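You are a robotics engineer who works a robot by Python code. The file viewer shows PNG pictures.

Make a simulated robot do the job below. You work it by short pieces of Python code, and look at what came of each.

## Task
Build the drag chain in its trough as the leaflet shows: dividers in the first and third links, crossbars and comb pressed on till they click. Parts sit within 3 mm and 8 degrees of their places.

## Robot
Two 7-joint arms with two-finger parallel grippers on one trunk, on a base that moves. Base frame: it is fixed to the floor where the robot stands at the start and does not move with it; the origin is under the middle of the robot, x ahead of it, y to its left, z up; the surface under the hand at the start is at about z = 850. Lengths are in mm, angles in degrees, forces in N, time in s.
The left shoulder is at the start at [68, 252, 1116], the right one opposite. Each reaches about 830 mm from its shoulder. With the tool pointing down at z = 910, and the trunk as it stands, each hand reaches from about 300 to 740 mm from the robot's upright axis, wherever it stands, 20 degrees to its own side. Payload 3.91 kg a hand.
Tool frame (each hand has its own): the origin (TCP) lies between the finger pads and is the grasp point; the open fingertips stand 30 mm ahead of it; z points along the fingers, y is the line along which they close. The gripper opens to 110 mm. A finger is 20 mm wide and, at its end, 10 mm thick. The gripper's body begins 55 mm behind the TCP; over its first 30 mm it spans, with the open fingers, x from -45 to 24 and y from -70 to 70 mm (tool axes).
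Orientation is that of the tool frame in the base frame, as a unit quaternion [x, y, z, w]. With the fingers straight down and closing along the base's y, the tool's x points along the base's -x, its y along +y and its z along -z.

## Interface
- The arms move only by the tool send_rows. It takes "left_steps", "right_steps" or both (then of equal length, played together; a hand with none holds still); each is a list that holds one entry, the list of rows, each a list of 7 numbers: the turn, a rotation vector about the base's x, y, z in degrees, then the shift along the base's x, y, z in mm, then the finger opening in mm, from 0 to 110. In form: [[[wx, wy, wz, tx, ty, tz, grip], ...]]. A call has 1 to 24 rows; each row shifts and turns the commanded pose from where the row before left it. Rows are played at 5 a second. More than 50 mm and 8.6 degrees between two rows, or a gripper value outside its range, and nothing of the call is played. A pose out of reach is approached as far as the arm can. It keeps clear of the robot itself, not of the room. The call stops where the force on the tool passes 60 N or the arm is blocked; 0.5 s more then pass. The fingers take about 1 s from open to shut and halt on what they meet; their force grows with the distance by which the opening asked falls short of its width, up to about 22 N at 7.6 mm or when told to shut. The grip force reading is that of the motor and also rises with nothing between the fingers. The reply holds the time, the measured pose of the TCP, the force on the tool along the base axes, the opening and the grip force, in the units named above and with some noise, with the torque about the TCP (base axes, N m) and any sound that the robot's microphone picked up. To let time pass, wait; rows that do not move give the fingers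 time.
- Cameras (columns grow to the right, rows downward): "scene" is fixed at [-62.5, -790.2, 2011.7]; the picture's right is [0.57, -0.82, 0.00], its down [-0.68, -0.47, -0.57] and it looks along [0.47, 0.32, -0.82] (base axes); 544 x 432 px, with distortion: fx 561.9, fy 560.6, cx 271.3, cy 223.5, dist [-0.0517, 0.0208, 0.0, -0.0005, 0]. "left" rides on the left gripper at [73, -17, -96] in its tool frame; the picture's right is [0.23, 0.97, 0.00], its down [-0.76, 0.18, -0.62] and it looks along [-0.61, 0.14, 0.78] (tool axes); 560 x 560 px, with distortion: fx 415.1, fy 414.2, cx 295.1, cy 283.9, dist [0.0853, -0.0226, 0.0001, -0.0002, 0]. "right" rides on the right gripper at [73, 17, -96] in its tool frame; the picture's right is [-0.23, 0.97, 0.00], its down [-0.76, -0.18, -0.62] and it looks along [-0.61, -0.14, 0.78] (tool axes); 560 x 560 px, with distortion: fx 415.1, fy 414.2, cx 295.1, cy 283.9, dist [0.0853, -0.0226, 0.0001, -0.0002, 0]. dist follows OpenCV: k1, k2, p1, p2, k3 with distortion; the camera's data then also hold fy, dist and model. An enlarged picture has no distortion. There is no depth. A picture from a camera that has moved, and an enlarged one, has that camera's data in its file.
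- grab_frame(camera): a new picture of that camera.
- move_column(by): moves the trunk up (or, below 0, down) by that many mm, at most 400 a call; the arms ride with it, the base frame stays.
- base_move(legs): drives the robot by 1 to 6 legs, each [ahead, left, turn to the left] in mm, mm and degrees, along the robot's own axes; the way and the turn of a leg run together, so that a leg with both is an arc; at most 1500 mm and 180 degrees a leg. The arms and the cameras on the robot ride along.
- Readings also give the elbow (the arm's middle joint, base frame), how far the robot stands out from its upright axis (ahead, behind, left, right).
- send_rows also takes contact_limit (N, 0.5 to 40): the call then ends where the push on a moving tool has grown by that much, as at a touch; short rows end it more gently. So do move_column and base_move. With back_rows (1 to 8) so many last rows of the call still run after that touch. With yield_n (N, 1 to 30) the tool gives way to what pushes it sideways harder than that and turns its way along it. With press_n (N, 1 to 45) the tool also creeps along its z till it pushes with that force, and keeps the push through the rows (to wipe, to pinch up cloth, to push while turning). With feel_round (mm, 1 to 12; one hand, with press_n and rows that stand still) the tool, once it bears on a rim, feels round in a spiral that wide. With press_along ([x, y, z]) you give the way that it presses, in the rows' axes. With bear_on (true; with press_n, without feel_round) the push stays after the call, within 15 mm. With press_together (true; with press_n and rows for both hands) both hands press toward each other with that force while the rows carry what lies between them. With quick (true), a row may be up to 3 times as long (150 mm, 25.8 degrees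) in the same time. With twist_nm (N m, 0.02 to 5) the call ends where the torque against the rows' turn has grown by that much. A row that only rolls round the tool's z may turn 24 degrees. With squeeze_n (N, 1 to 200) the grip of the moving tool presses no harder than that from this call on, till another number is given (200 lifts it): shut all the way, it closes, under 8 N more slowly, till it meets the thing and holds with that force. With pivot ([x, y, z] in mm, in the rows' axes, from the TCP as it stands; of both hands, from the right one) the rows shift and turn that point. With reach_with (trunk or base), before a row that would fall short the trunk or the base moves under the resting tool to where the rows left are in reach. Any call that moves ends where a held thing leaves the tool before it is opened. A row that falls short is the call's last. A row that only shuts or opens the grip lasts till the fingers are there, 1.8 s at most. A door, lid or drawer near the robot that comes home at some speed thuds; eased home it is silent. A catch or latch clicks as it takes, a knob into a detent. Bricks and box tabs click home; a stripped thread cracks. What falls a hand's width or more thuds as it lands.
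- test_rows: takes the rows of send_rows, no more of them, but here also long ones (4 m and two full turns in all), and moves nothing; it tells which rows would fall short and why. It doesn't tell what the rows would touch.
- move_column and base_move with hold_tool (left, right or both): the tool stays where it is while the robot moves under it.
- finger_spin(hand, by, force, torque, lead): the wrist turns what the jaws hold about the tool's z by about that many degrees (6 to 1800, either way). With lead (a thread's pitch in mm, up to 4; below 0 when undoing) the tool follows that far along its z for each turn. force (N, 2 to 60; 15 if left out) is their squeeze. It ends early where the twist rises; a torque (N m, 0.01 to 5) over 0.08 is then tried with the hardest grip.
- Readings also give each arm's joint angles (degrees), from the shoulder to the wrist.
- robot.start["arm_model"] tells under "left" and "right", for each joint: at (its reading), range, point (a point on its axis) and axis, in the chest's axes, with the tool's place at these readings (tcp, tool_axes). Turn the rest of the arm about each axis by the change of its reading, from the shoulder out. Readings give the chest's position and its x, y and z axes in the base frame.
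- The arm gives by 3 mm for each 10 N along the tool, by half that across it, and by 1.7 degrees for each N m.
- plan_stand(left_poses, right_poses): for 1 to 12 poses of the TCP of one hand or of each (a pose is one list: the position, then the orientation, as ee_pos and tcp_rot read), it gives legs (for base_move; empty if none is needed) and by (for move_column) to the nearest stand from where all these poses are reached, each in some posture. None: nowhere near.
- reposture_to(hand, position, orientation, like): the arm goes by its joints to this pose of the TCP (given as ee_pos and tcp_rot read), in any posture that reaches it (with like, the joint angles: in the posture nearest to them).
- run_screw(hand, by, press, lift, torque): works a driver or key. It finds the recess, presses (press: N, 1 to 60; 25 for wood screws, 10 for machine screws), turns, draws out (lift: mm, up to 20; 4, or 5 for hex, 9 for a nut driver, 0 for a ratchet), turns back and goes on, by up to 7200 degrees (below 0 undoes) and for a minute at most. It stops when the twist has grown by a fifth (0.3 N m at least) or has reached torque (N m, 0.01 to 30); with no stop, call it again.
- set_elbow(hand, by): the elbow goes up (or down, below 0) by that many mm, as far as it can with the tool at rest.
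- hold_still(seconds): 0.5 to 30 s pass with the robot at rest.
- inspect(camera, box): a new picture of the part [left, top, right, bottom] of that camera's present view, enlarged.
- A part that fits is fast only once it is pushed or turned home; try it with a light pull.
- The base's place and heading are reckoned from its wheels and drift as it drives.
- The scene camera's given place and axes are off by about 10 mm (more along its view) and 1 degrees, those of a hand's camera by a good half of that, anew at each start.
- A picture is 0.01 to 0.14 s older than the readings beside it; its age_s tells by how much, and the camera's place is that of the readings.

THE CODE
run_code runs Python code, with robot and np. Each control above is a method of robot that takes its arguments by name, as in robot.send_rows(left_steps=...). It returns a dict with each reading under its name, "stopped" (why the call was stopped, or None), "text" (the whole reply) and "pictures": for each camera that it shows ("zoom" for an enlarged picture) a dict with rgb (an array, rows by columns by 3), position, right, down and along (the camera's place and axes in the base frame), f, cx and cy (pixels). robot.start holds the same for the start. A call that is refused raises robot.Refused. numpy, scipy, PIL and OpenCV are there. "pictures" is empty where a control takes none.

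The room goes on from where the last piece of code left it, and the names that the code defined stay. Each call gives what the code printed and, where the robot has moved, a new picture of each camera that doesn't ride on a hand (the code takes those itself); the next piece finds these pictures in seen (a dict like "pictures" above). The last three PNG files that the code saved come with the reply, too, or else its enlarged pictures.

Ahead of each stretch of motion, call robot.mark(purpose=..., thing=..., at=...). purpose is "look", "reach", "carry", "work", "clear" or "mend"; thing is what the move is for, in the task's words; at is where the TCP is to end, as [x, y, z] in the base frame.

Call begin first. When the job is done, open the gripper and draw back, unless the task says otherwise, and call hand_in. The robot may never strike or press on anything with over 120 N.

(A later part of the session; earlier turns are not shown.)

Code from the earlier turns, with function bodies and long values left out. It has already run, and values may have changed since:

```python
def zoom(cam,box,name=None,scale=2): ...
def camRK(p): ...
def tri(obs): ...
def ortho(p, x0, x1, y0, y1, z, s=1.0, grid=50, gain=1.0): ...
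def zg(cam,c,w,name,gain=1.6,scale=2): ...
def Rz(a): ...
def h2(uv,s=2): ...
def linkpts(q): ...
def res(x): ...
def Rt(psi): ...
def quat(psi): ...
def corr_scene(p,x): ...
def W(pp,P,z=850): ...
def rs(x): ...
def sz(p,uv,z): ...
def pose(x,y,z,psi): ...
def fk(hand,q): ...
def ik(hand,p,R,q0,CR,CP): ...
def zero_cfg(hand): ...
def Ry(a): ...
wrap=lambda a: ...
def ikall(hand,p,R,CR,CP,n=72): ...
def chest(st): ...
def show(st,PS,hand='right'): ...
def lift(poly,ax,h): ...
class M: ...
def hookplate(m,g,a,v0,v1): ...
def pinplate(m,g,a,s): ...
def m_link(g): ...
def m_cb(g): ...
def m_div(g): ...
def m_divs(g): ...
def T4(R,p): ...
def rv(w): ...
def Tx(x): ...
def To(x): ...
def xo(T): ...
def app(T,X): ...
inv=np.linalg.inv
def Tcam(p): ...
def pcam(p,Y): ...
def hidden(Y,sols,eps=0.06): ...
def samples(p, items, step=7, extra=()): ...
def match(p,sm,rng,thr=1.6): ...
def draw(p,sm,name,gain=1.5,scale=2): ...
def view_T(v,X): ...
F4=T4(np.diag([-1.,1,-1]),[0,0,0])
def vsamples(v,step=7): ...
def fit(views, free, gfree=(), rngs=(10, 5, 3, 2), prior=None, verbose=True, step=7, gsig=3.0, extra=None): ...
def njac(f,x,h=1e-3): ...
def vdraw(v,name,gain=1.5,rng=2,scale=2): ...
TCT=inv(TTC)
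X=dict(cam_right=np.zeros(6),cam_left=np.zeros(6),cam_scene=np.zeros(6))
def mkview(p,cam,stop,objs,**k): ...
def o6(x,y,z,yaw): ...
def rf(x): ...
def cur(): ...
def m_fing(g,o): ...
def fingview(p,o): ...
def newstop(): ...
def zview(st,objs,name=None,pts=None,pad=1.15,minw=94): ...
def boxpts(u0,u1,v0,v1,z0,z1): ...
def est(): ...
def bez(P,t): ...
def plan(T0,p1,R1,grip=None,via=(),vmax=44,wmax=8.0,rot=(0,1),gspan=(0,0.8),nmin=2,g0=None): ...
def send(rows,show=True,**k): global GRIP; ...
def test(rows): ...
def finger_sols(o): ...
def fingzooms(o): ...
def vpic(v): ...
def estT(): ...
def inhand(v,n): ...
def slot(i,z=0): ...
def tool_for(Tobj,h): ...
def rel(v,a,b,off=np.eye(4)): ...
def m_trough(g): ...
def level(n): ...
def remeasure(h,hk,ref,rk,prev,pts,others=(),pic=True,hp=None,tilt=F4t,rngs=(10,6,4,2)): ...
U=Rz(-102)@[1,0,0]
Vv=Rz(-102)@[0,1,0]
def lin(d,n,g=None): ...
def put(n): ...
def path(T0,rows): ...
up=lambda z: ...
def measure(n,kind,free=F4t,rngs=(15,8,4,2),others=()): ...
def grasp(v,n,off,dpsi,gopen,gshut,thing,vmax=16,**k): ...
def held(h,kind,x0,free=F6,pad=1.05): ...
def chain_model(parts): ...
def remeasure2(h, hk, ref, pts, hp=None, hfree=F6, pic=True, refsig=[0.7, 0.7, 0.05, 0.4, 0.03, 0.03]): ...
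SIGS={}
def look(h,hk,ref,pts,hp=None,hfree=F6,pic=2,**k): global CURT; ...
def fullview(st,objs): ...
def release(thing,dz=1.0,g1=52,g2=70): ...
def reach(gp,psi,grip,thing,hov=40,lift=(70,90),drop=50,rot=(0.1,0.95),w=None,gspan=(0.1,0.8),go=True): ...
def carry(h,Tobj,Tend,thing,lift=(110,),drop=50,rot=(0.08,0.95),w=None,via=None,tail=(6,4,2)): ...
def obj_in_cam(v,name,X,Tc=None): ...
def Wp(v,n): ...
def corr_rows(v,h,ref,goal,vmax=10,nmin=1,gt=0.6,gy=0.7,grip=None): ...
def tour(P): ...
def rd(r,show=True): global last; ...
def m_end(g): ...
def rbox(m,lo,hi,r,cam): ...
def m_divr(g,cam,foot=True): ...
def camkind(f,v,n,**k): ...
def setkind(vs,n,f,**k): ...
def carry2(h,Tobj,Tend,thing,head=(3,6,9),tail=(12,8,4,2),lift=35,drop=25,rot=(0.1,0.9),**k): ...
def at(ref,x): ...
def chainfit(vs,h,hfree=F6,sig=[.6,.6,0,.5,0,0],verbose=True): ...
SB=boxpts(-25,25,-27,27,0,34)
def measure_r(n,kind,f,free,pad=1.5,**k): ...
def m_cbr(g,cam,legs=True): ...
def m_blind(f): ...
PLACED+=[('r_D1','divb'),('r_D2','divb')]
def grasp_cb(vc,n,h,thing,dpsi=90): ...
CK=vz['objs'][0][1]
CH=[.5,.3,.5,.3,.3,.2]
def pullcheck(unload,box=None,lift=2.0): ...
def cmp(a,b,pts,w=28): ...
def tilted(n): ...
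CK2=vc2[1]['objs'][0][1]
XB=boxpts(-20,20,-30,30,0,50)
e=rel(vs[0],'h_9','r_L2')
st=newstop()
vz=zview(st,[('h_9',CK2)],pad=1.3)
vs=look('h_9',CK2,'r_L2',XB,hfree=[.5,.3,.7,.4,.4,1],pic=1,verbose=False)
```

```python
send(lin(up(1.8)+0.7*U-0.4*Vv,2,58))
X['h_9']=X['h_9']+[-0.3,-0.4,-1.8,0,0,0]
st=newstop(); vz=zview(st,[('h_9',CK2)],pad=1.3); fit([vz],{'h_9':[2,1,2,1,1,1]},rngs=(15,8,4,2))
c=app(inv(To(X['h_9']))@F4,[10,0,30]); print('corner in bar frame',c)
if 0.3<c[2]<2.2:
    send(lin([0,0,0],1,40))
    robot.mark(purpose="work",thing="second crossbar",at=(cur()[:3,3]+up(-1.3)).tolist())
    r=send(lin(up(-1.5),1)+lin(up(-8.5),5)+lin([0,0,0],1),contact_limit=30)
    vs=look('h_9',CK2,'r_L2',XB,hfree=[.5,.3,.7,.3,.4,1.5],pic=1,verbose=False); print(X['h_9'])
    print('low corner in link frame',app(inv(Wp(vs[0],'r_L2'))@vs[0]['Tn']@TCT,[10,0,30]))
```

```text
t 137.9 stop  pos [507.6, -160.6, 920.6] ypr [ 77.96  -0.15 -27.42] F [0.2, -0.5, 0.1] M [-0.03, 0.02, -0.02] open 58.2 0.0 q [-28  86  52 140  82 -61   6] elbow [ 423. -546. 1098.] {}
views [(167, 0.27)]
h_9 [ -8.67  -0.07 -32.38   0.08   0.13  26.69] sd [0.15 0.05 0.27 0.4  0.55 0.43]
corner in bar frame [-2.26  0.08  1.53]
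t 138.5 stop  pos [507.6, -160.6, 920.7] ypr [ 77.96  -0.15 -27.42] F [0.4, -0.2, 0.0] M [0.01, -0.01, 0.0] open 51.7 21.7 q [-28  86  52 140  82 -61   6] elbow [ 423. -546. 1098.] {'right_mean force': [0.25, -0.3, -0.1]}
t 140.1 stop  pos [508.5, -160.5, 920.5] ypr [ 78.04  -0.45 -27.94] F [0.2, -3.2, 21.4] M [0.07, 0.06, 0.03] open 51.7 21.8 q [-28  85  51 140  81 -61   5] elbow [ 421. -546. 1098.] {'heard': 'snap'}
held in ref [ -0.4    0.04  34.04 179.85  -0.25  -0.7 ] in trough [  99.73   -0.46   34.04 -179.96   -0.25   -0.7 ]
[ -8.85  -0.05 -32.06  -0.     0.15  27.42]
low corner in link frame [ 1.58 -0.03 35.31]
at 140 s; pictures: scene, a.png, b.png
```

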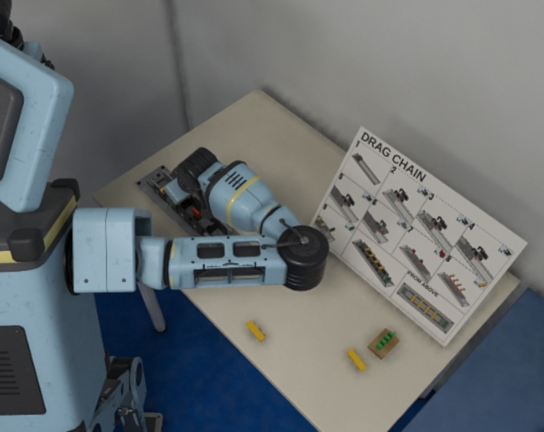

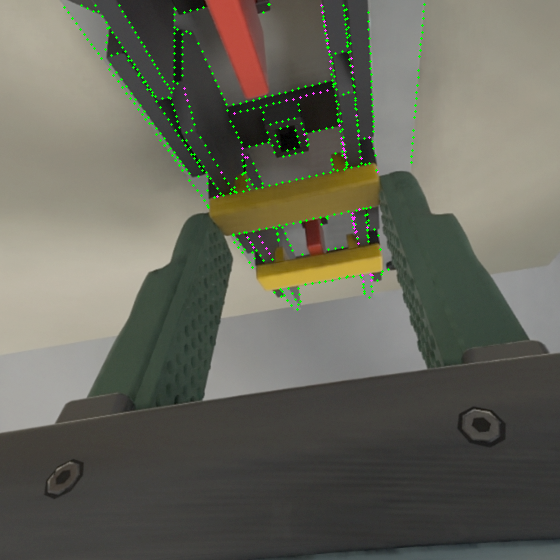

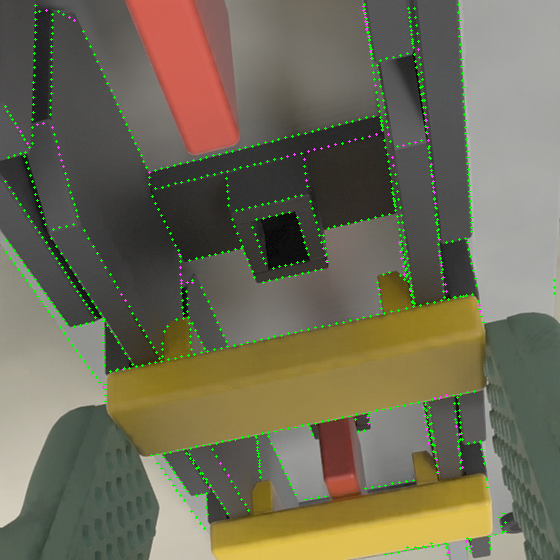

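```python
BOX=[180,60,400,280]; a_=zoom('right',BOX)
robot.mark(purpose="work",thing="second crossbar",at=(cur()[:3,3]+up(3)).tolist())
r=send(lin(up(8.5),3)+lin(up(4.2),3)+lin([0,0,0],1))
b_=zoom('right',BOX); cmp(a_,b_,{'socket':(275,200),'bar':(90,385),'first bar':(215,520),'divider 3':(195,90)},22)
```

```text
t 141.6 stop  pos [508.6, -161.0, 923.7] ypr [ 78.06  -0.18 -27.4 ] F [0.5, 0.0, -1.4] M [-0.02, -0.03, -0.04] open 51.7 21.3 q [-27  85  51 141  82 -62   6] elbow [ 421. -550. 1100.] {}
socket moved px 0 1 0.83
bar moved px 0 0 1.0
first bar moved px 5 11 0.94
divider 3 moved px -8 -6 0.95
at 142 s; pictures: scene, a.png
```

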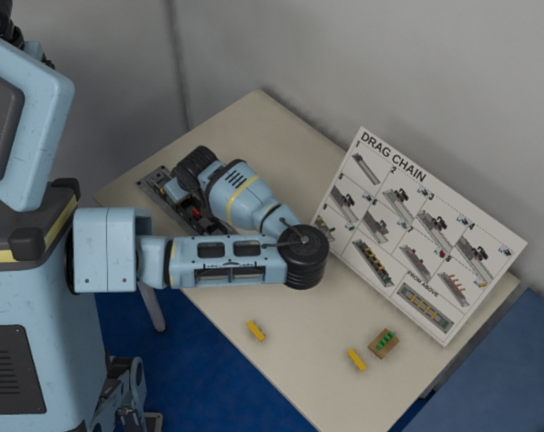

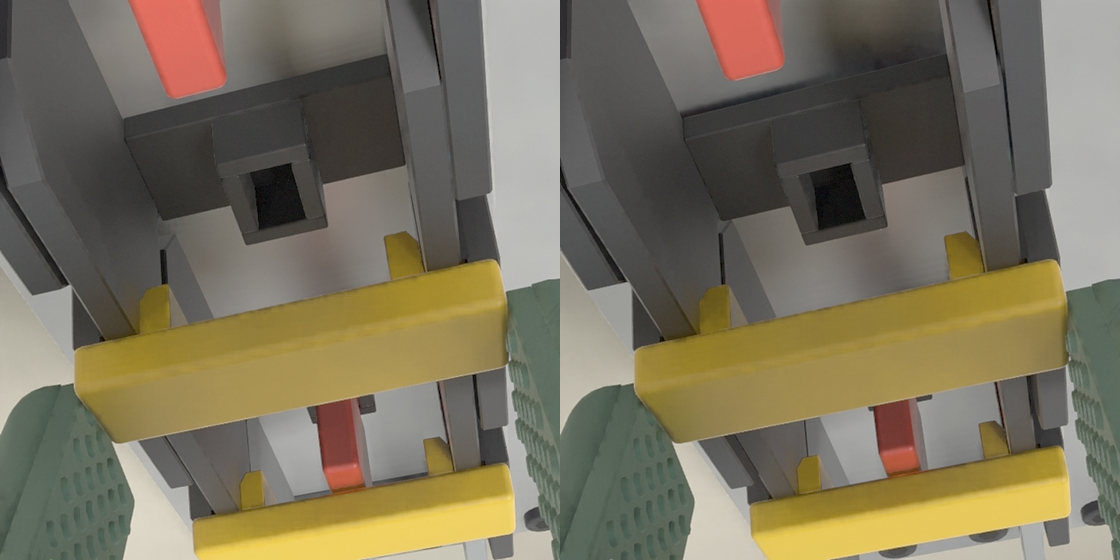

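```python
send(lin(up(-2),1)+lin(up(-2.6),2))
vs=look('h_9',CK2,'r_L2',XB,hfree=[.5,.3,.7,.3,.4,1.5],pic=1,verbose=False); print([(n,X[n]) for n,k in PLACED[:3]])
X['r_X2']=rel(vs[0],'h_9',CURT); PLACED.append(('r_X2','cbb')); SIGS['r_X2']=[0]*6
release("second crossbar",1.2,52,64)
PS=dict(now=(489,-256,930,78),cb2=(337,-499,888,73),cb2h=(337,-499,940,73),mid=(420,-350,960,30),cb3=(401,-713,888,67),comb=(467,-744,895,-12),comb2=(467,-744,895,78),P3=(501,-204,920,-12),P4=(490,-253,920,-12),combP=(474,-330,905,-12))
def show2(st):
    CR,CP=chest(st); print(st,'shoulder',(CR@[20,-252,0]+CP).round(0),'left hand',(Rz(st[2])@[430,-31,1205]+[st[0],st[1],0]).round(0))
    for k,v in PS.items():
        Q,m,E=ikall('right',v[:3],Rt(v[3]),CR,CP); m=np.where((E[:,2]>1000)&(Q[:,0]<40)&(Q[:,2]>0)&(Q[:,4]>0),m,-99); i=m.argmax(); print('  ',k,round(m[i]),Q[i].round(0),E[i].round(0))
for st in [(-60,-100,25),(-85,-135,36),(-40,-60,15)]: show2(st)
```

```text
t 142.4 stop  pos [509.1, -160.9, 921.1] ypr [ 77.87  -0.37 -27.54] F [0.7, 1.1, 2.6] M [0.14, -0.04, -0.03] open 51.7 22.0 q [-28  85  51 141  81 -61   6] elbow [ 424. -549. 1096.] {}
held in ref [ -0.37   0.04  34.27 179.89  -0.08  -0.23] in trough [100.01  -0.73  34.27 179.99  -0.08  -0.23]
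[('r_L1', array([50.13, -0.41,  0.  ,  0.02,  0.  ,  0.  ])), ('r_L2', array([100.39,  -0.77,   0.  ,   0.1 ,   0.  ,   0.  ])), ('r_L3', array([150.38,  -0.36,   0.  ,   0.22,   0.  ,   0.  ]))]
t 143.1 stop  pos [509.0, -161.0, 921.1] ypr [ 77.89   0.01 -27.22] F [0.5, 0.1, -0.1] M [0.01, -0.03, 0.0] open 64.7 0.1 q [-27  85  51 140  82 -62   6] elbow [ 420. -549. 1099.] {}
(-60, -100, 25) shoulder [ 108. -300. 1116.] left hand [ 343.   54. 1205.]
   now 26 [-10. 119.  27. 118. 104. -67. -12.] [ 345. -505. 1233.]
   cb2 10 [-51.  50.  77. 134.  82. -91. -43.] [  57. -627. 1074.]
   cb2h 10 [-52.  51.  88. 134.  90. -98. -42.] [  61. -629. 1085.]
   mid 12 [-26.  84.  64. 132.  93. -99.  32.] [ 249. -602. 1100.]
   cb3 20 [-41.  58.  78.  86.  79. -95. -77.] [ 105. -629. 1056.]
   comb 24 [-42.  72.  75.  65.  83. -91.  -5.] [ 183. -624. 1084.]
   comb2 24 [-42.  72.  75.  65.  83. -91. -95.] [ 183. -624. 1084.]
   P3 27 [-34. 120.  54. 113.  98. -75.  84.] [ 382. -478. 1187.]
   P4 27 [-13. 118.  29. 117. 102. -67.  79.] [ 350. -502. 1226.]
   combP 23 [  9. 113.   1. 121. 100. -63.  70.] [ 302. -547. 1230.]
(-85, -135, 36) shoulder [ 118. -299. 1116.] left hand [ 281.   93. 1205.]
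   now 24 [ 12. 114.   2. 120. 104. -66. -11.] [ 351. -504. 1240.]
   cb2 9 [-57.  38.  81. 135.  83. -88. -43.] [  57. -627. 1093.]
   cb2h 8 [-57.  39.  92. 136.  91. -96. -43.] [  58. -628. 1099.]
   mid 10 [-52.  72.  90. 134.  94. -98.  32.] [ 252. -605. 1104.]
   cb3 20 [-46.  46.  84.  88.  79. -95. -78.] [ 105. -628. 1059.]
   comb 21 [-45.  59.  83.  67.  80. -93.  -5.] [ 183. -624. 1072.]
   comb2 21 [-45.  59.  83.  67.  80. -93. -95.] [ 183. -624. 1072.]
   P3 29 [-11. 115.  27. 115. 101. -69.  85.] [ 387. -470. 1216.]
   P4 25 [  9. 118.   1. 119. 105. -61.  78.] [ 355. -490. 1254.]
   combP 21 [-29.  79.  58. 123.  85. -93.  72.] [ 295. -581. 1083.]
(-40, -60, 15) shoulder [  91. -286. 1116.] left hand [ 383.   21. 1205.]
   now 27 [-33. 120.  55. 114.  99. -76. -15.] [ 328. -509. 1191.]
   cb2 14 [-45.  62.  72. 130.  82. -92. -45.] [  51. -615. 1070.]
   cb2h 14 [-48.  63.  84. 130.  89. -99. -45.] [  56. -617. 1085.]
   mid 16 [ 19. 118.   1. 128. 107. -66.  21.] [ 221. -554. 1267.]
   cb3 23 [-43.  72.  73.  80.  84. -90. -79.] [ 108. -618. 1083.]
   comb 29 [-25.  87.  50.  56.  90. -86.  -9.] [ 193. -604. 1105.]
   comb2 29 [-25.  87.  50.  56.  90. -86. -99.] [ 193. -604. 1105.]
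   P3 20 [-46. 126.  69. 110.  96. -79.  80.] [ 363. -474. 1165.]
   P4 27 [-35. 120.  56. 114.  98. -75.  76.] [ 332. -507. 1184.]
   combP 27 [-10. 118.  22. 117. 102. -63.  65.] [ 285. -534. 1228.]
at 143 s; pictures: scene, a.png, b.png
```

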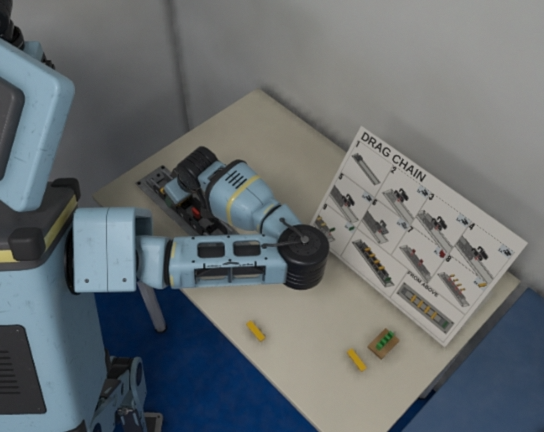

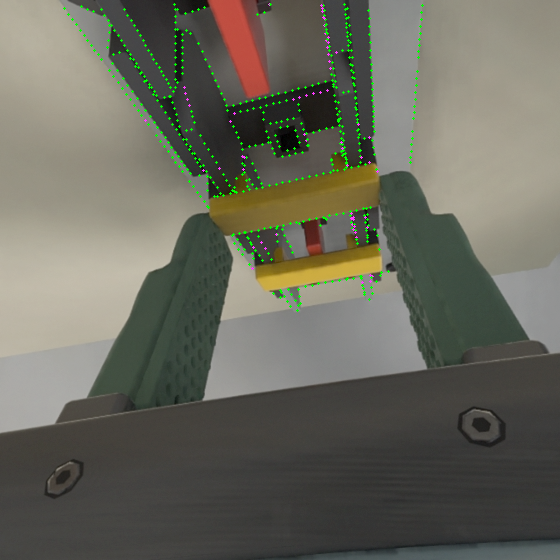

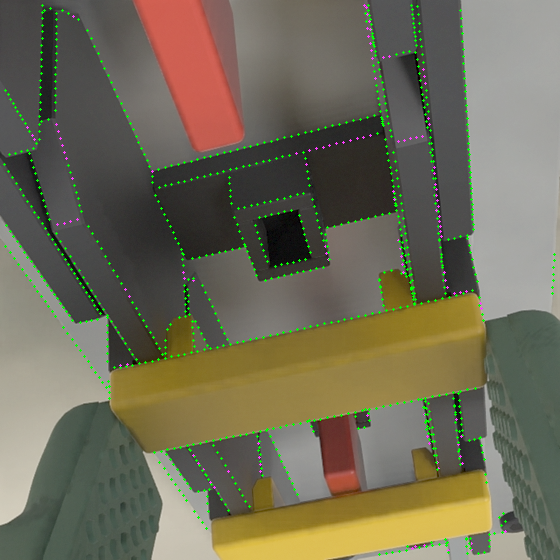

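```python
T0=estT(); p=np.array([490,-250,958.])
rows=plan(T0,p,Rt(84),40,via=[T0[:3,3]+up(40)+10*U],rot=(0.12,1),gspan=(0.3,1)); path(T0,rows); r=test(rows); assert 'every row' in r['text']
robot.mark(purpose="clear",thing="second crossbar",at=p.tolist())
send(rows)
robot.mark(purpose="reach",thing="third crossbar",at=[336,-500,888])
r=rd(robot.base_move(legs=[[-53,65,-14]])); print(r['robot x, y, heading'],r['left_ee_pos'])
```

```text
[[507, -167, 933, 78, 64], [505, -180, 946, 79, 64], [500, -201, 954, 81, 56], [496, -224, 958, 82, 49], [492, -241, 958, 83, 43], [490, -250, 958, 84, 40]]
6 every row is in reach
t 144.7 stop  pos [489.9, -248.5, 957.5] ypr [84.16 -0.15 -0.33] F [0.5, -1.1, -0.1] M [-0.01, 0.0, 0.02] open 39.9 0.0 q [-21  85  59 140  95 -98  -2] elbow [ 423. -548. 1103.] {}
t 146.3 stop  pos [367.0, -330.5, 958.6] ypr [70.05 -0.26 -0.38] F [0.5, 0.4, -0.1] M [0.0, -0.01, -0.01] open 39.9 0.1 q [-21  85  59 140  95 -98  -2] elbow [ 231. -603. 1102.] {}
[-60.0, -82.8, 21.6] [350.5, 43.7, 1207.1]
at 146 s; pictures: scene
```

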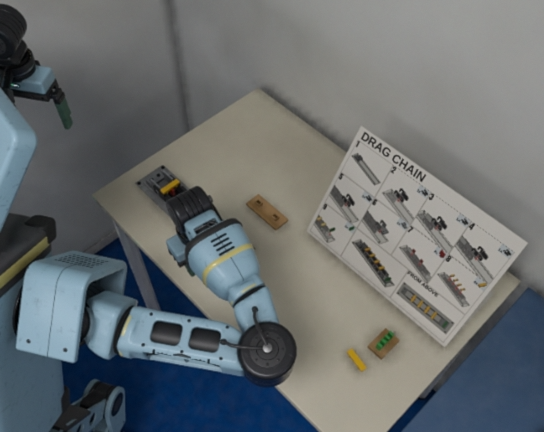

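```python
st=newstop(); nT='T'+st; X[nT]=X['T'].copy(); v=fullview(st,[(nT,'trough')]+PLACED)
fit([v],{nT:[8,8,1,.5,.1,.1]},rngs=(15,10,6,3,2),step=4); print(X['T'])
vdraw(v,'a.png',1.4)
zg('scene',(197,218),135,'c.png',1.8);
```

```text
views [(259, 0.3)]
Ts69 [ 531.75  -56.79  854.26 -101.86    0.     -0.03] sd [0.79 0.23 0.59 0.15 0.1  0.09]
[ 532.    -57.2   853.8  -102.08    0.      0.  ]
at 146 s; pictures: a.png, c.png
```

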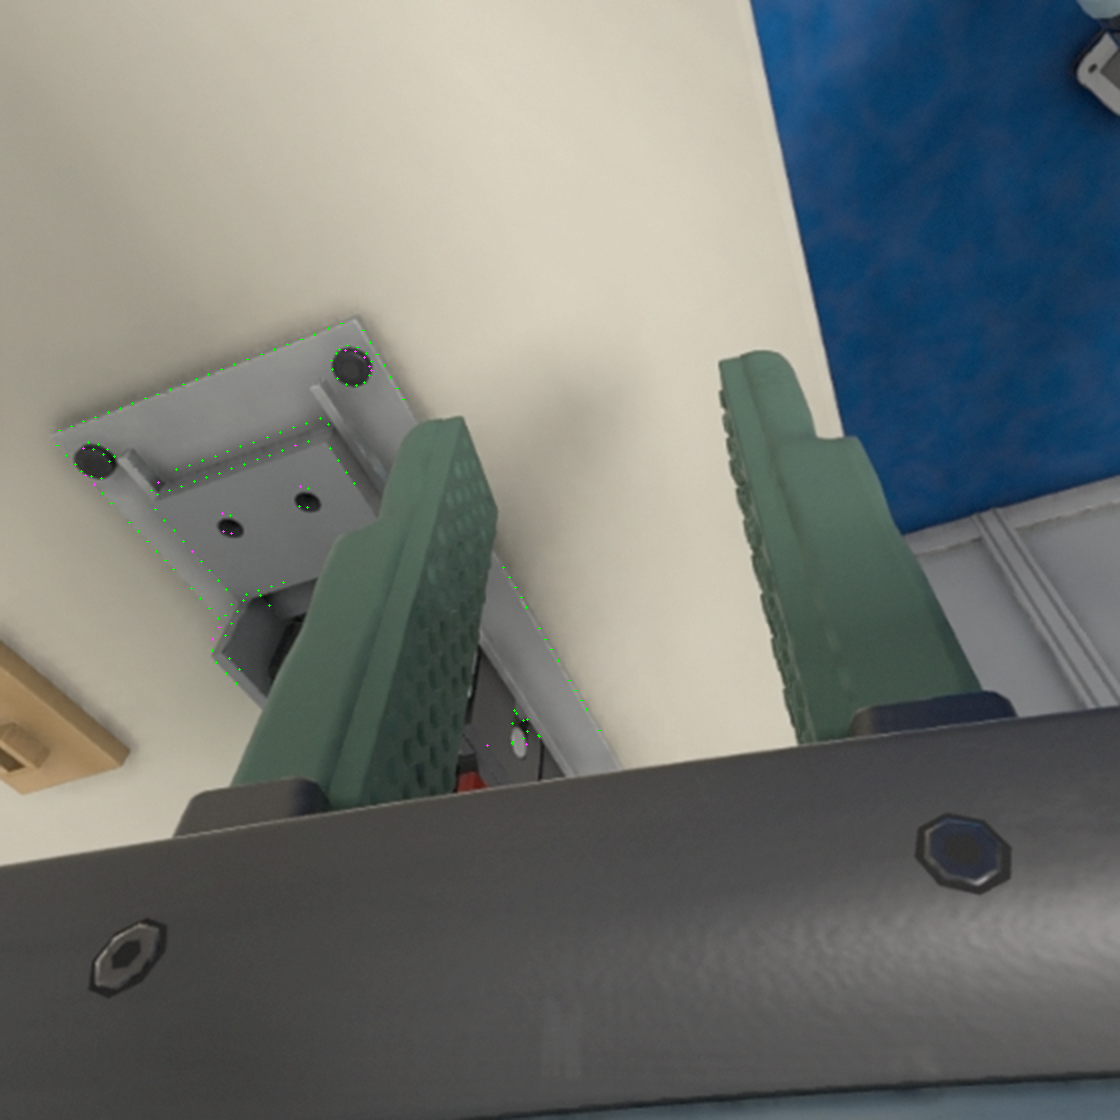

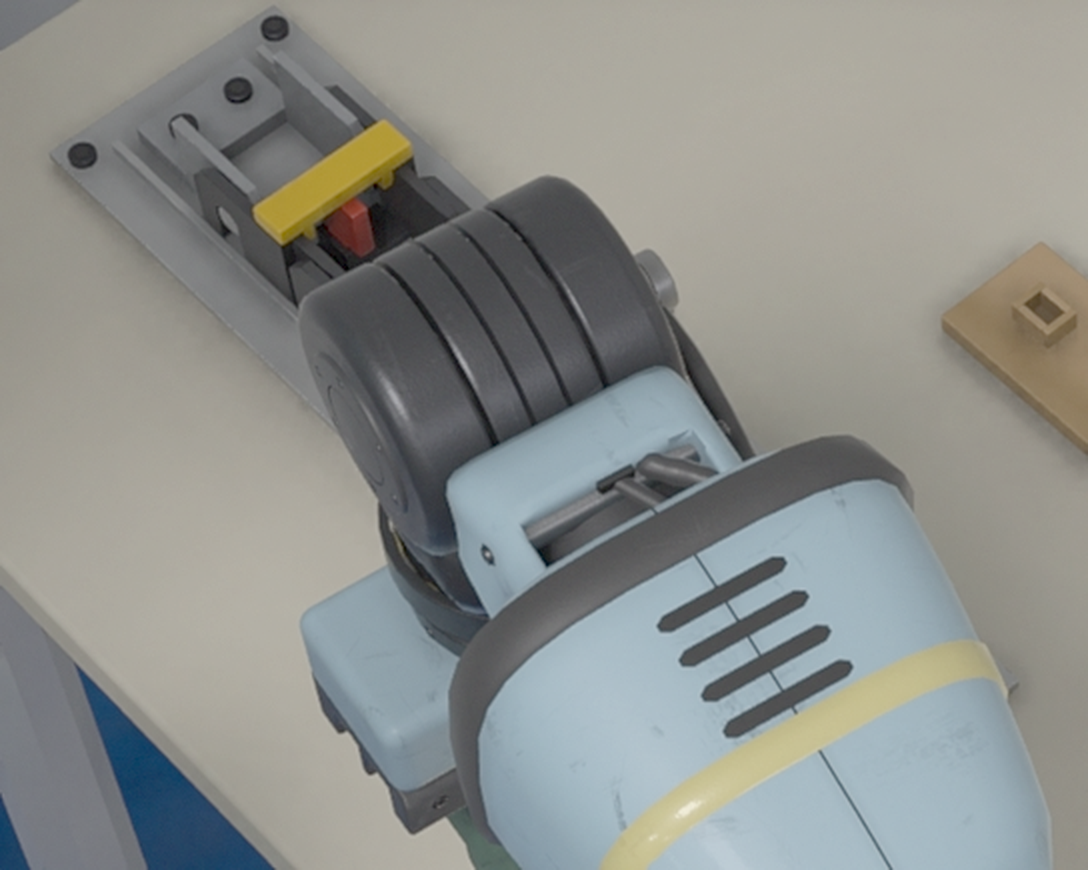

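```python
X['r_E']=np.array([250.5,-0.4,0,0,0,0.]); vz=zview(st,v['objs'],nT,pts=boxpts(240,316,-46,46,0,20),pad=1.0)
fit([v,vz],{nT:[8,8,1,.2,.1,.1],'r_E':[1,1,0,.5,0,0]},rngs=(6,3,2),step=5)
X['T']=np.r_[X[nT][:2],853.8,X[nT][3],0,0]
X['cb2']=o6(336,-500.5,856.8,-17.2); gp=app(To(X['cb2']),[0,0,31])
T0=estT(); rows=plan(T0,gp+up(28),Rt(72.8),36,via=[gp+up(65)]); r=test(rows+lin(up(-28),1)); assert 'every row' in r['text']
robot.mark(purpose="reach",thing="third crossbar",at=gp.tolist())
send(rows)
```

```text
views [(214, 0.37), (411, 0.26)]
Ts69 [ 531.8   -56.54  854.19 -101.82   -0.02   -0.01] sd [0.38 0.12 0.45 0.07 0.09 0.08]
r_E [250.16  -0.52   0.     0.02   0.     0.  ] sd [0.1  0.14 0.16]
7 every row is in reach
t 148.7 stop  pos [334.7, -500.1, 914.1] ypr [72.85 -0.41  0.02] F [1.0, -0.2, 0.0] M [0.0, 0.02, -0.03] open 36.8 0.0 q [ -43   54   78  132   84 -100  -44] elbow [  55. -620. 1054.] {}
at 149 s; pictures: scene, 487_zoom.png
```

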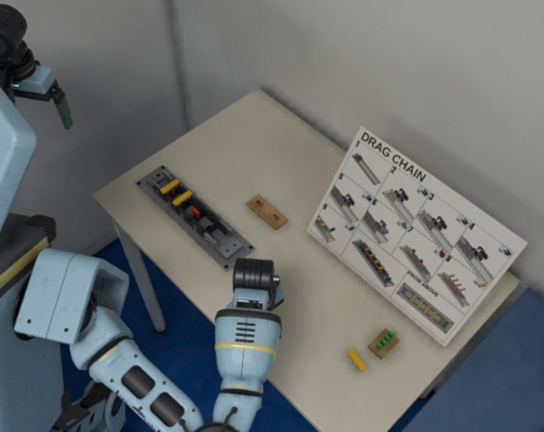

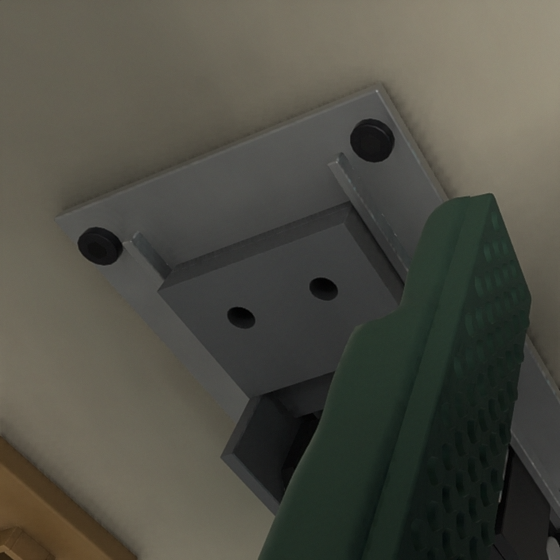

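```python
vc=measure_r('cb2','cb',m_cbr,[5,5,1,2,.2,.2],pad=1.15)
zg('scene',(197,218),135,'c.png',1.8);
```

```text
views [(147, 0.07)]
cb2 [ 335.79 -498.22  855.12  -17.23   -0.03   -0.01] sd [0.07 0.13 0.26 0.1  0.19 0.19]
in hand frame [  2.22   0.92 -58.78 -89.92  -0.05   0.24]
at 149 s; pictures: a.png, b.png, c.png
```

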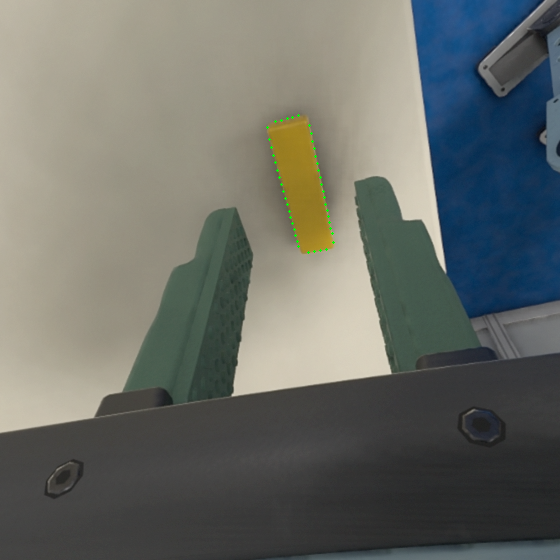

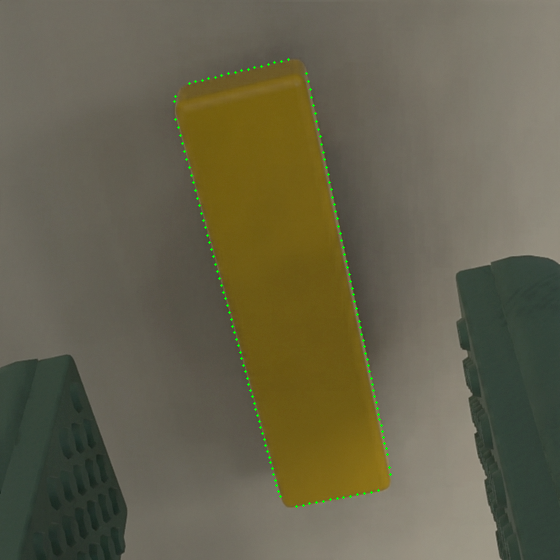

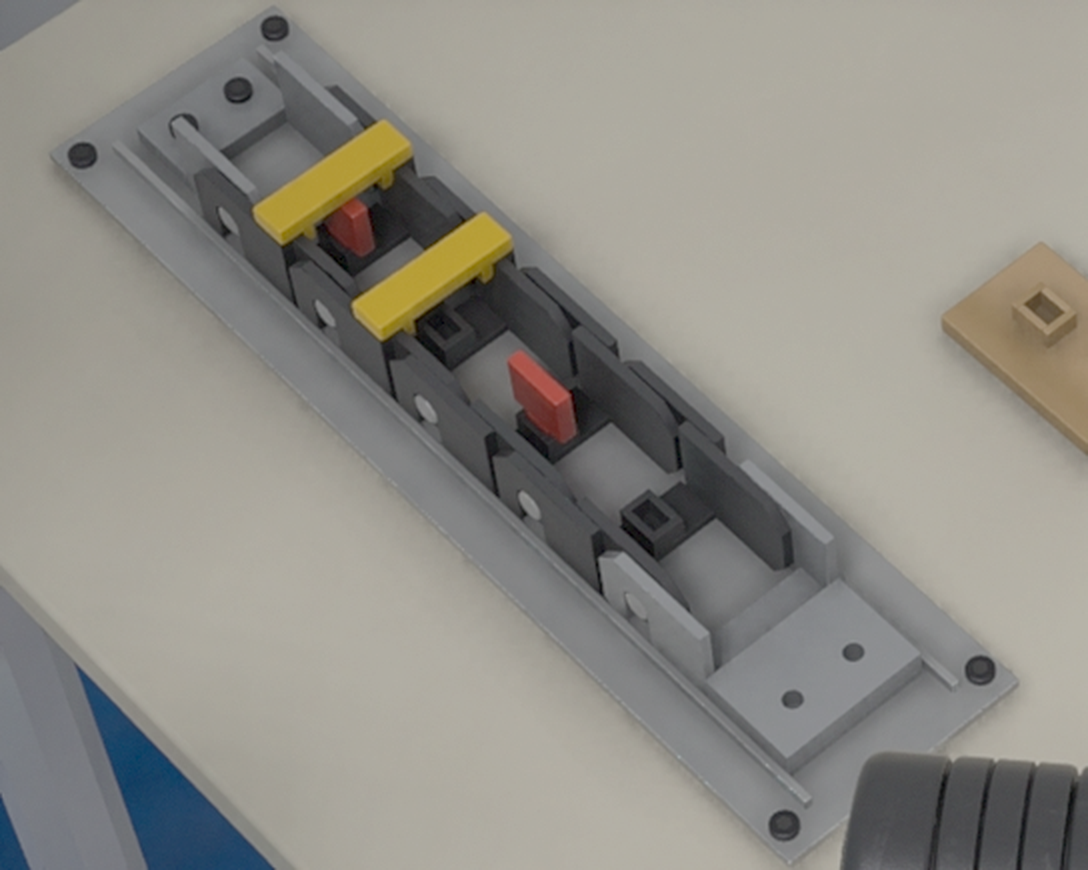

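```python
def grasp_cb(vc,n,h,thing,dpsi=90,dz=31.7):
    Tt=vc[0]['Tn']@TCT; gp=app(To(np.r_[X[n][:4],0,0]),[0,0,dz])
    robot.mark(purpose="reach",thing=thing,at=gp.tolist())
    send(plan(Tt,gp,[0,0,wrap(X[n][3]+dpsi-xo(Tt@F4)[3])],26,vmax=14,gspan=(0.3,1)))
    st=newstop(); X[h]=np.array([0,0,-dz,-90,0,0.]); v=fullview(st,[(h,'cb')]); setkind([v],h,m_cbr)
    e=xo(inv(estT()@F4)@To(np.r_[X[n][:3],X[n][3]+dpsi-90,0,0])); X[h][3:]=e[3:]; pr={h:X[h].copy()}
    fit([v],{h:[3,3,1,.5,0,0]},rngs=(10,6,3),step=3,verbose=False)
    vz=zview(st,v['objs'],pad=1.15); fit([vz],{h:[3,3,3,.5,.15,.15]},rngs=(10,6,3,2),prior=pr)
    d=X[h][:3]-[0,-0.1,-dz]; assert np.abs(d).max()<3
    if abs(d[2])>0.8: send(lin(up(0.8*d[2]),1,22)+lin([0,0,0],1,0)); X[h][2]-=0.8*d[2]
    else: send(lin([0,0,0],1,0))
    st=newstop(); X[h][1]=-0.1; X[h][3]=-90
    v=fullview(st,v['objs']); fit([v],{h:[3,1,.5,.5,0,0]},rngs=(8,4),step=3,verbose=False)
    vz=zview(st,v['objs'],pad=1.15); fit([vz],{h:[2,1,1,.5,.2,.2]},rngs=(8,4,2)); vdraw(vz,'a.png',1.3,scale=1)
    assert 11.5<last['right_opening']<14.5
    return vz
vz=grasp_cb(vc,'cb2','h_10',"third crossbar")
carry2('h_10',at('r_L3',[0,0,46,0,0,0]),at('r_L3',[0,0,34,0,0,0]),"third crossbar",head=(),lift=90,drop=20,tail=(6,4,2),rot=(0.08,0.95))
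```

```text
t 149.8 stop  pos [336.4, -497.6, 888.6] ypr [72.75  0.3   0.21] F [0.3, 0.2, 0.3] M [0.0, -0.02, 0.0] open 25.6 0.0 q [-43  54  72 132  81 -96 -43] elbow [  56. -622. 1053.] {}
views [(153, 0.29)]
h_10 [ -0.01   0.61 -32.39 -89.81   0.17  -0.27] sd [0.13 0.03 0.21 0.09 0.14 0.15]
t 150.6 stop  pos [336.4, -497.6, 888.7] ypr [72.59  0.3   0.21] F [0.5, -0.5, -0.4] M [0.0, -0.02, -0.01] open 12.8 22.1 q [-43  54  72 132  81 -96 -43] elbow [  56. -622. 1053.] {'right_mean force': [-0.59, 0.07, -0.11]}
views [(69, 0.15)]
h_10 [ -0.04  -0.09 -32.48 -89.73   0.15  -0.27] sd [0.14 0.05 0.26 0.11 0.18 0.2 ]
[[338, -495, 904, 73, 0], [347, -479, 923, 69, 0], [359, -457, 936, 62, 0], [372, -433, 944, 54, 0], [386, -409, 950, 47, 0], [400, -384, 954, 39, 0], [414, -360, 957, 31, 0], [428, -335, 959, 24, 0], [441, -310, 959, 16, 0], [455, -285, 959, 9, 0], [469, -260, 958, 1, 0], [483, -235, 955, -6, 0], [494, -216, 951, -12, 0], [501, -204, 944, -12, 0], [501, -204, 938, -12, 0], [501, -204, 934, -12, 0], [501, -204, 932, -12, 0]]
18 every row is in reach
t 154.4 stop  pos [501.5, -204.7, 930.3] ypr [-11.36   0.11   0.01] F [2.0, 0.3, -0.3] M [0.03, -0.01, 0.01] open 12.8 21.9 q [-46 120  71 110  96 -82  82] elbow [ 372. -482. 1160.] {}
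goal [ 500.76 -203.74  932.28  -11.86    0.27    0.15] est [ 502.61 -203.88  931.94  -11.45   -0.06   -0.1 ]
at 154 s; pictures: scene, a.png
```

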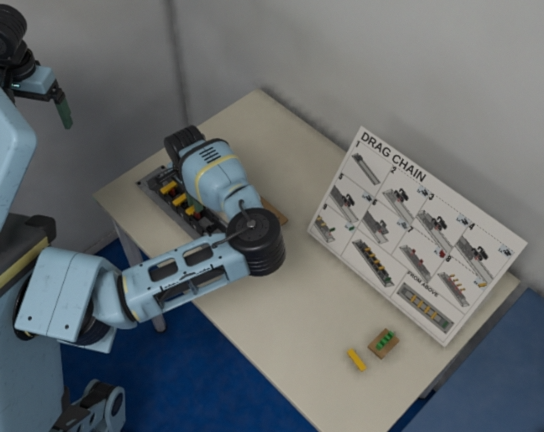

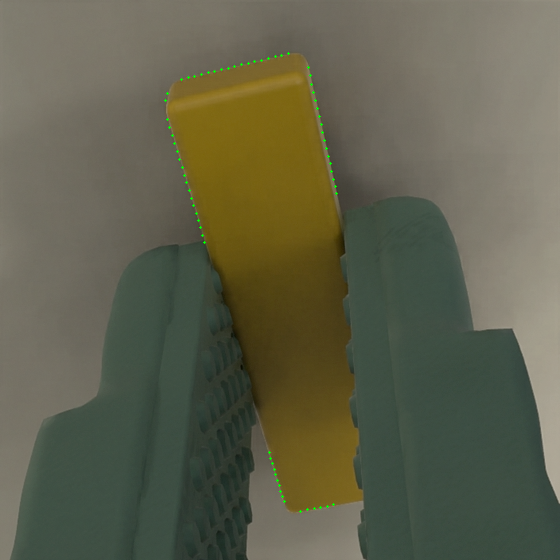

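```python
vs=look('h_10',CK,'r_L3',SB,hfree=CH,pic=1)
```

```text
views [(827, 0.26), (694, 0.35), (347, 0.23)]
Ts73 [ 532.48  -55.69  853.6  -101.8     0.36   -0.02] sd [0.24 0.25 0.24 0.07 0.04 0.07]
r_L1 [50.18 -0.41  0.   -0.08  0.    0.  ] sd [0.3  0.25 0.38]
r_L2 [100.46  -0.81   0.     0.04   0.     0.  ] sd [0.27 0.14 0.12]
r_L3 [150.3   -0.41   0.     0.06   0.     0.  ] sd [0.25 0.09 0.09]
r_L4 [200.04  -0.22   0.     0.05   0.     0.  ] sd [0.25 0.09 0.1 ]
r_E [250.57  -0.52   0.    -0.02   0.     0.  ] sd [0.26 0.16 0.22]
r_D1 [50.48 -0.29 12.6  -0.19  0.    0.  ] sd []
r_D2 [150.91   0.32  12.6    0.02   0.     0.  ] sd []
r_X1 [49.93 -0.13 33.9   0.17 -0.19  0.08] sd []
r_X2 [100.01  -0.73  34.27 179.99  -0.08  -0.23] sd []
h_10 [ -0.05  -0.08 -32.36 -89.83   0.21  -0.27] sd [0.1  0.04 0.2  0.08 0.22 0.19]
held in ref [ 1.    1.77 45.92  0.46 -0.05 -0.3 ] in trough [151.29   1.36  45.92   0.52  -0.05  -0.3 ]
at 154 s; pictures: a.png, b.png
```

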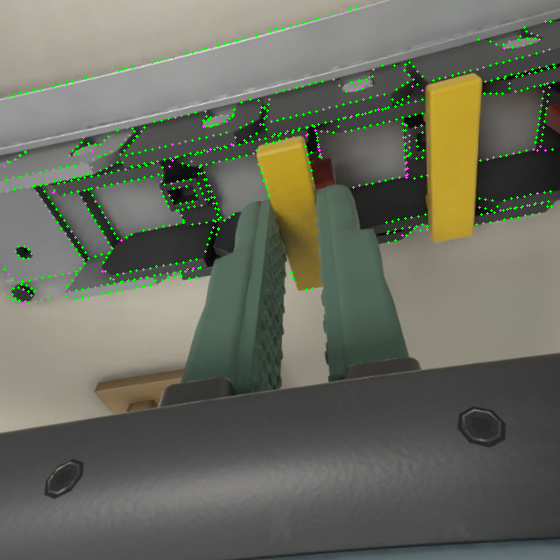

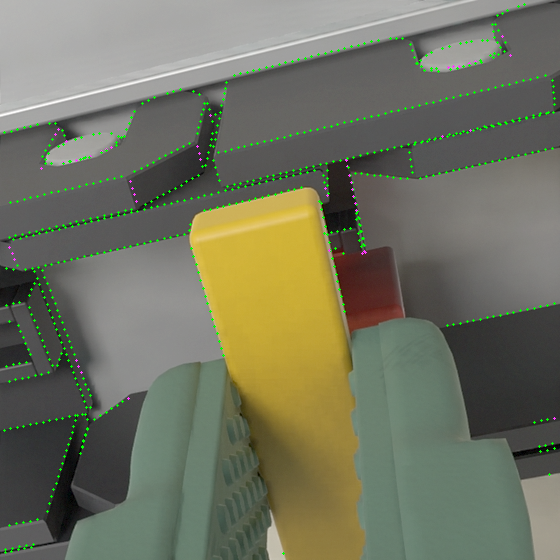

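```python
def seat_cb(vs,h,ref,thing):
    rows=corr_rows(vs[0],h,ref,[0.15,0.4,42.3,0,0,0],gt=0,gy=0.6,nmin=2)
    send(rows+lin(up(-6),3),contact_limit=4)
    vs=look(h,CK,ref,SB,hfree=[.3,.1,.3,.2,.6,.2],pic=1,verbose=False)
    e=rel(vs[0],h,ref)
    if abs(e[0])<1.2 and e[2]<37.7:
        robot.mark(purpose="work",thing=thing,at=(cur()[:3,3]+up(34-e[2])).tolist())
        send(lin(-0.7*e[0]*U+up(34.3-e[2]),1)+lin(up(-9),5)+lin([0,0,0],1),contact_limit=32)
        vs=look(h,CK,ref,SB,hfree=[.5,.1,.7,.2,.6,.2],pic=1,verbose=False); print(X[h])
    return vs
vs=seat_cb(vs,'h_10','r_L3',"third crossbar")
```

```text
shift [-1.14  1.1  -3.63] turn [ 0.   -0.   -0.27]
t 155.7 stop  pos [501.0, -202.9, 921.4] ypr [-11.93  -0.01   0.11] F [0.8, -1.1, 0.2] M [0.0, -0.01, 0.0] open 12.8 22.2 q [-48 120  72 110  94 -82  83] elbow [ 374. -480. 1149.] {}
held in ref [ 0.25  0.55 36.4  -0.14  0.02 -0.22] in trough [150.65  -0.13  36.4    0.01   0.02  -0.22]
t 157.3 stop  pos [500.0, -201.5, 918.5] ypr [-12.06   0.11   0.01] F [0.3, -5.2, 18.0] M [-0.04, 0.17, 0.02] open 12.8 22.3 q [-48 120  72 110  94 -82  83] elbow [ 373. -480. 1154.] {'heard': 'snap'}
held in ref [ 0.03  0.38 33.78 -0.2   0.07 -0.09] in trough [150.33  -0.38  33.78  -0.02   0.07  -0.09]
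[ -0.06  -0.09 -32.34 -89.83   0.17  -0.25]
at 157 s; pictures: scene, a.png, b.png
```

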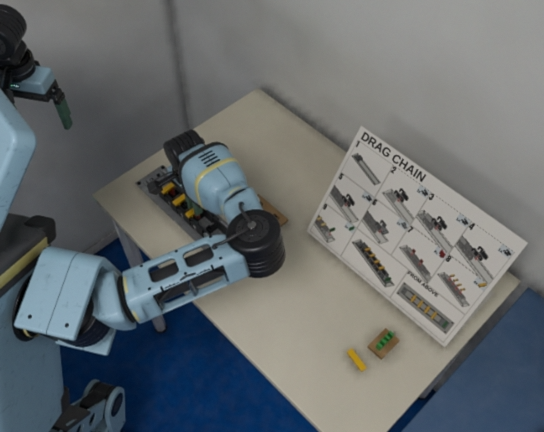

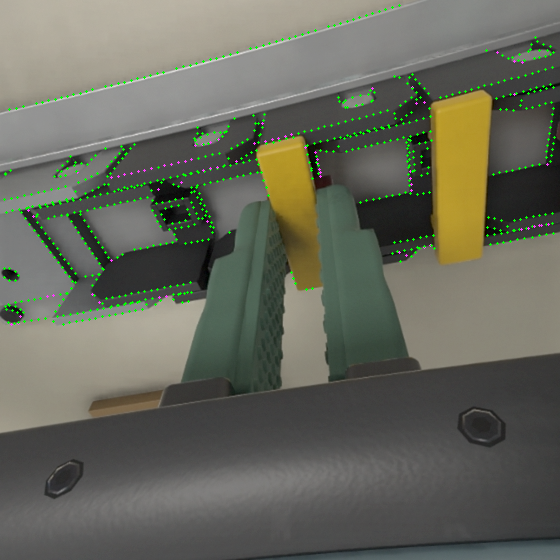

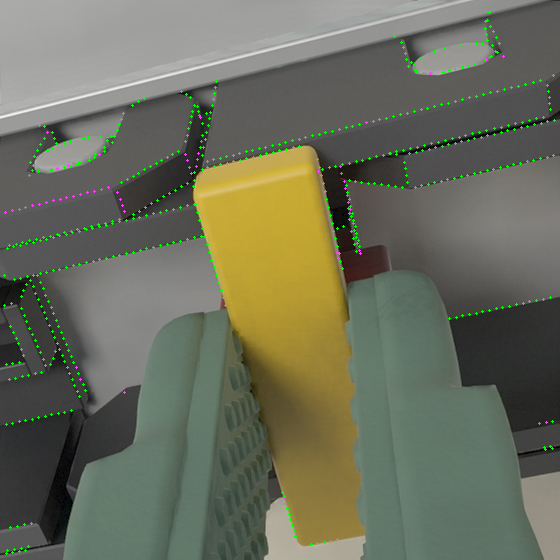

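```python
BOX=[200,50,440,290]; a_=zoom('right',BOX)
robot.mark(purpose="work",thing="third crossbar",at=(cur()[:3,3]+up(3)).tolist())
r=send(lin(0.4*U+up(8.3),3)+lin(up(4.0),3)+lin([0,0,0],1))
b_=zoom('right',BOX); cmp(a_,b_,{'link corner':(490,135),'divider':(290,292),'bar':(150,235),'neighbour':(330,232),'rail':(300,75)},18)
```

```text
t 158.9 stop  pos [499.7, -203.6, 924.7] ypr [-11.93  -0.01   0.11] F [0.5, 0.3, -1.4] M [0.0, -0.04, -0.01] open 12.8 21.9 q [-47 120  72 111  95 -82  83] elbow [ 371. -477. 1154.] {}
link corner moved px 7 -4 0.92
divider moved px 0 0 0.98
bar moved px 0 0 0.99
neighbour moved px 4 -11 0.97
rail moved px -10 -2 0.98
at 159 s; pictures: scene, a.png
```

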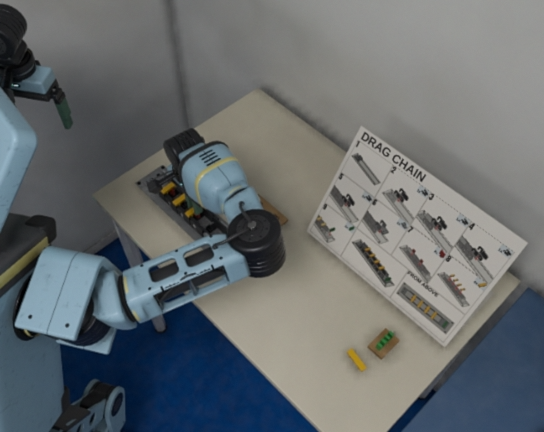

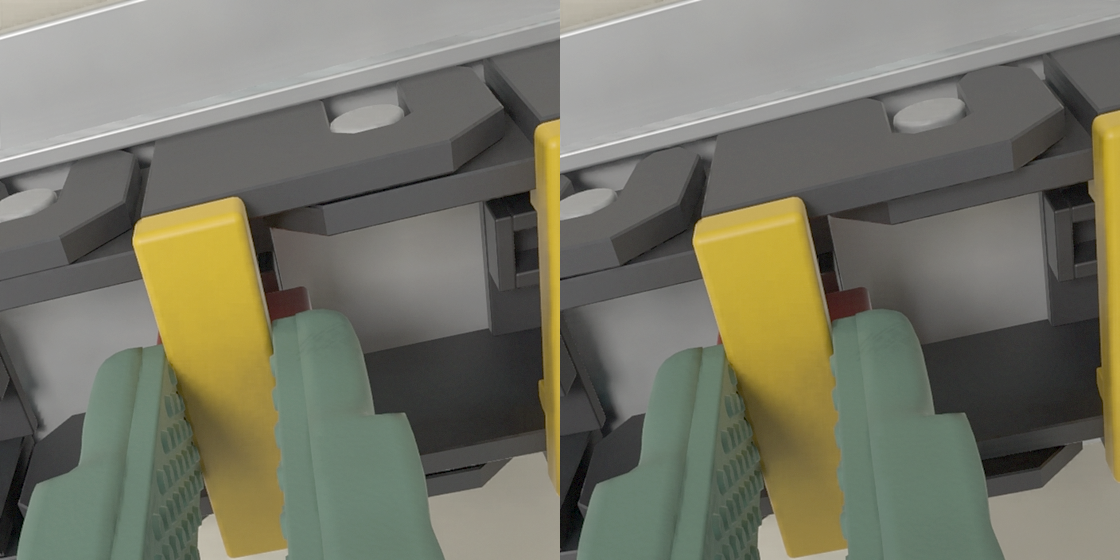

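```python
def setdown(h,hk,ref,nxt,pts,u0,v0=0.3):
    keep={n:X[n].copy() for n,k in PLACED}; dz=last['right_ee_pos'][2]-(853.8+33.9-X[h][2])
    X[ref][2]=dz; X[nxt][2]=dz/2; X[nxt][5]=dz; SIGS[ref]=SIGS[nxt]=[1,1,2,.5,.5,3]
    vs=look(h,hk,ref,pts,hfree=[.2,.1,.2,.2,.3,.2],pic=1,verbose=False); print(X[ref],X[nxt]); e=rel(vs[0],h,CURT)
    SIGS.pop(ref); SIGS.pop(nxt); X.update(keep)
    send(lin(np.clip(0.7*(u0-e[0]),-1,1)*U+np.clip(0.7*(v0-e[1]),-1,1)*Vv+up(-0.5),1)+lin(up(33.9-e[2]-1.2),3),contact_limit=6)
    vs=look(h,hk,ref,pts,hfree=[.2,.1,.2,.2,.3,.2],pic=1,verbose=False); print([(n,X[n][[0,1,3]]) for n,k in PLACED[:5]])
    return vs
vs=setdown('h_10',CK,'r_L3','r_L4',SB,150)
```

```text
held in ref [ 0.3   0.54 33.48  0.04  0.11  0.48] in trough [151.05  -0.78  38.2   -0.01  -0.06  -0.17]
[151.12  -1.42   4.72  -0.05  -0.17  -0.64] [199.63  -0.72   2.37   0.43   0.08   4.57]
t 159.9 stop  pos [500.5, -201.9, 919.7] ypr [-11.93  -0.01   0.11] F [-0.3, 0.1, 1.9] M [0.01, 0.04, 0.03] open 12.8 21.8 q [-48 120  71 110  94 -81  83] elbow [ 373. -479. 1154.] {}
held in ref [-0.03  0.35 33.89 -0.22 -0.1  -0.19] in trough [150.25   0.21  33.89   0.    -0.1   -0.19]
[('r_L1', array([50.46, -0.34, -0.25])), ('r_L2', array([100.08,  -0.48,   0.09])), ('r_L3', array([150.28,  -0.14,   0.22])), ('r_L4', array([200.29,  -0.33,  -0.13])), ('r_E', array([250.8 ,  -0.55,  -0.21]))]
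at 160 s; pictures: scene, a.png, b.png
```

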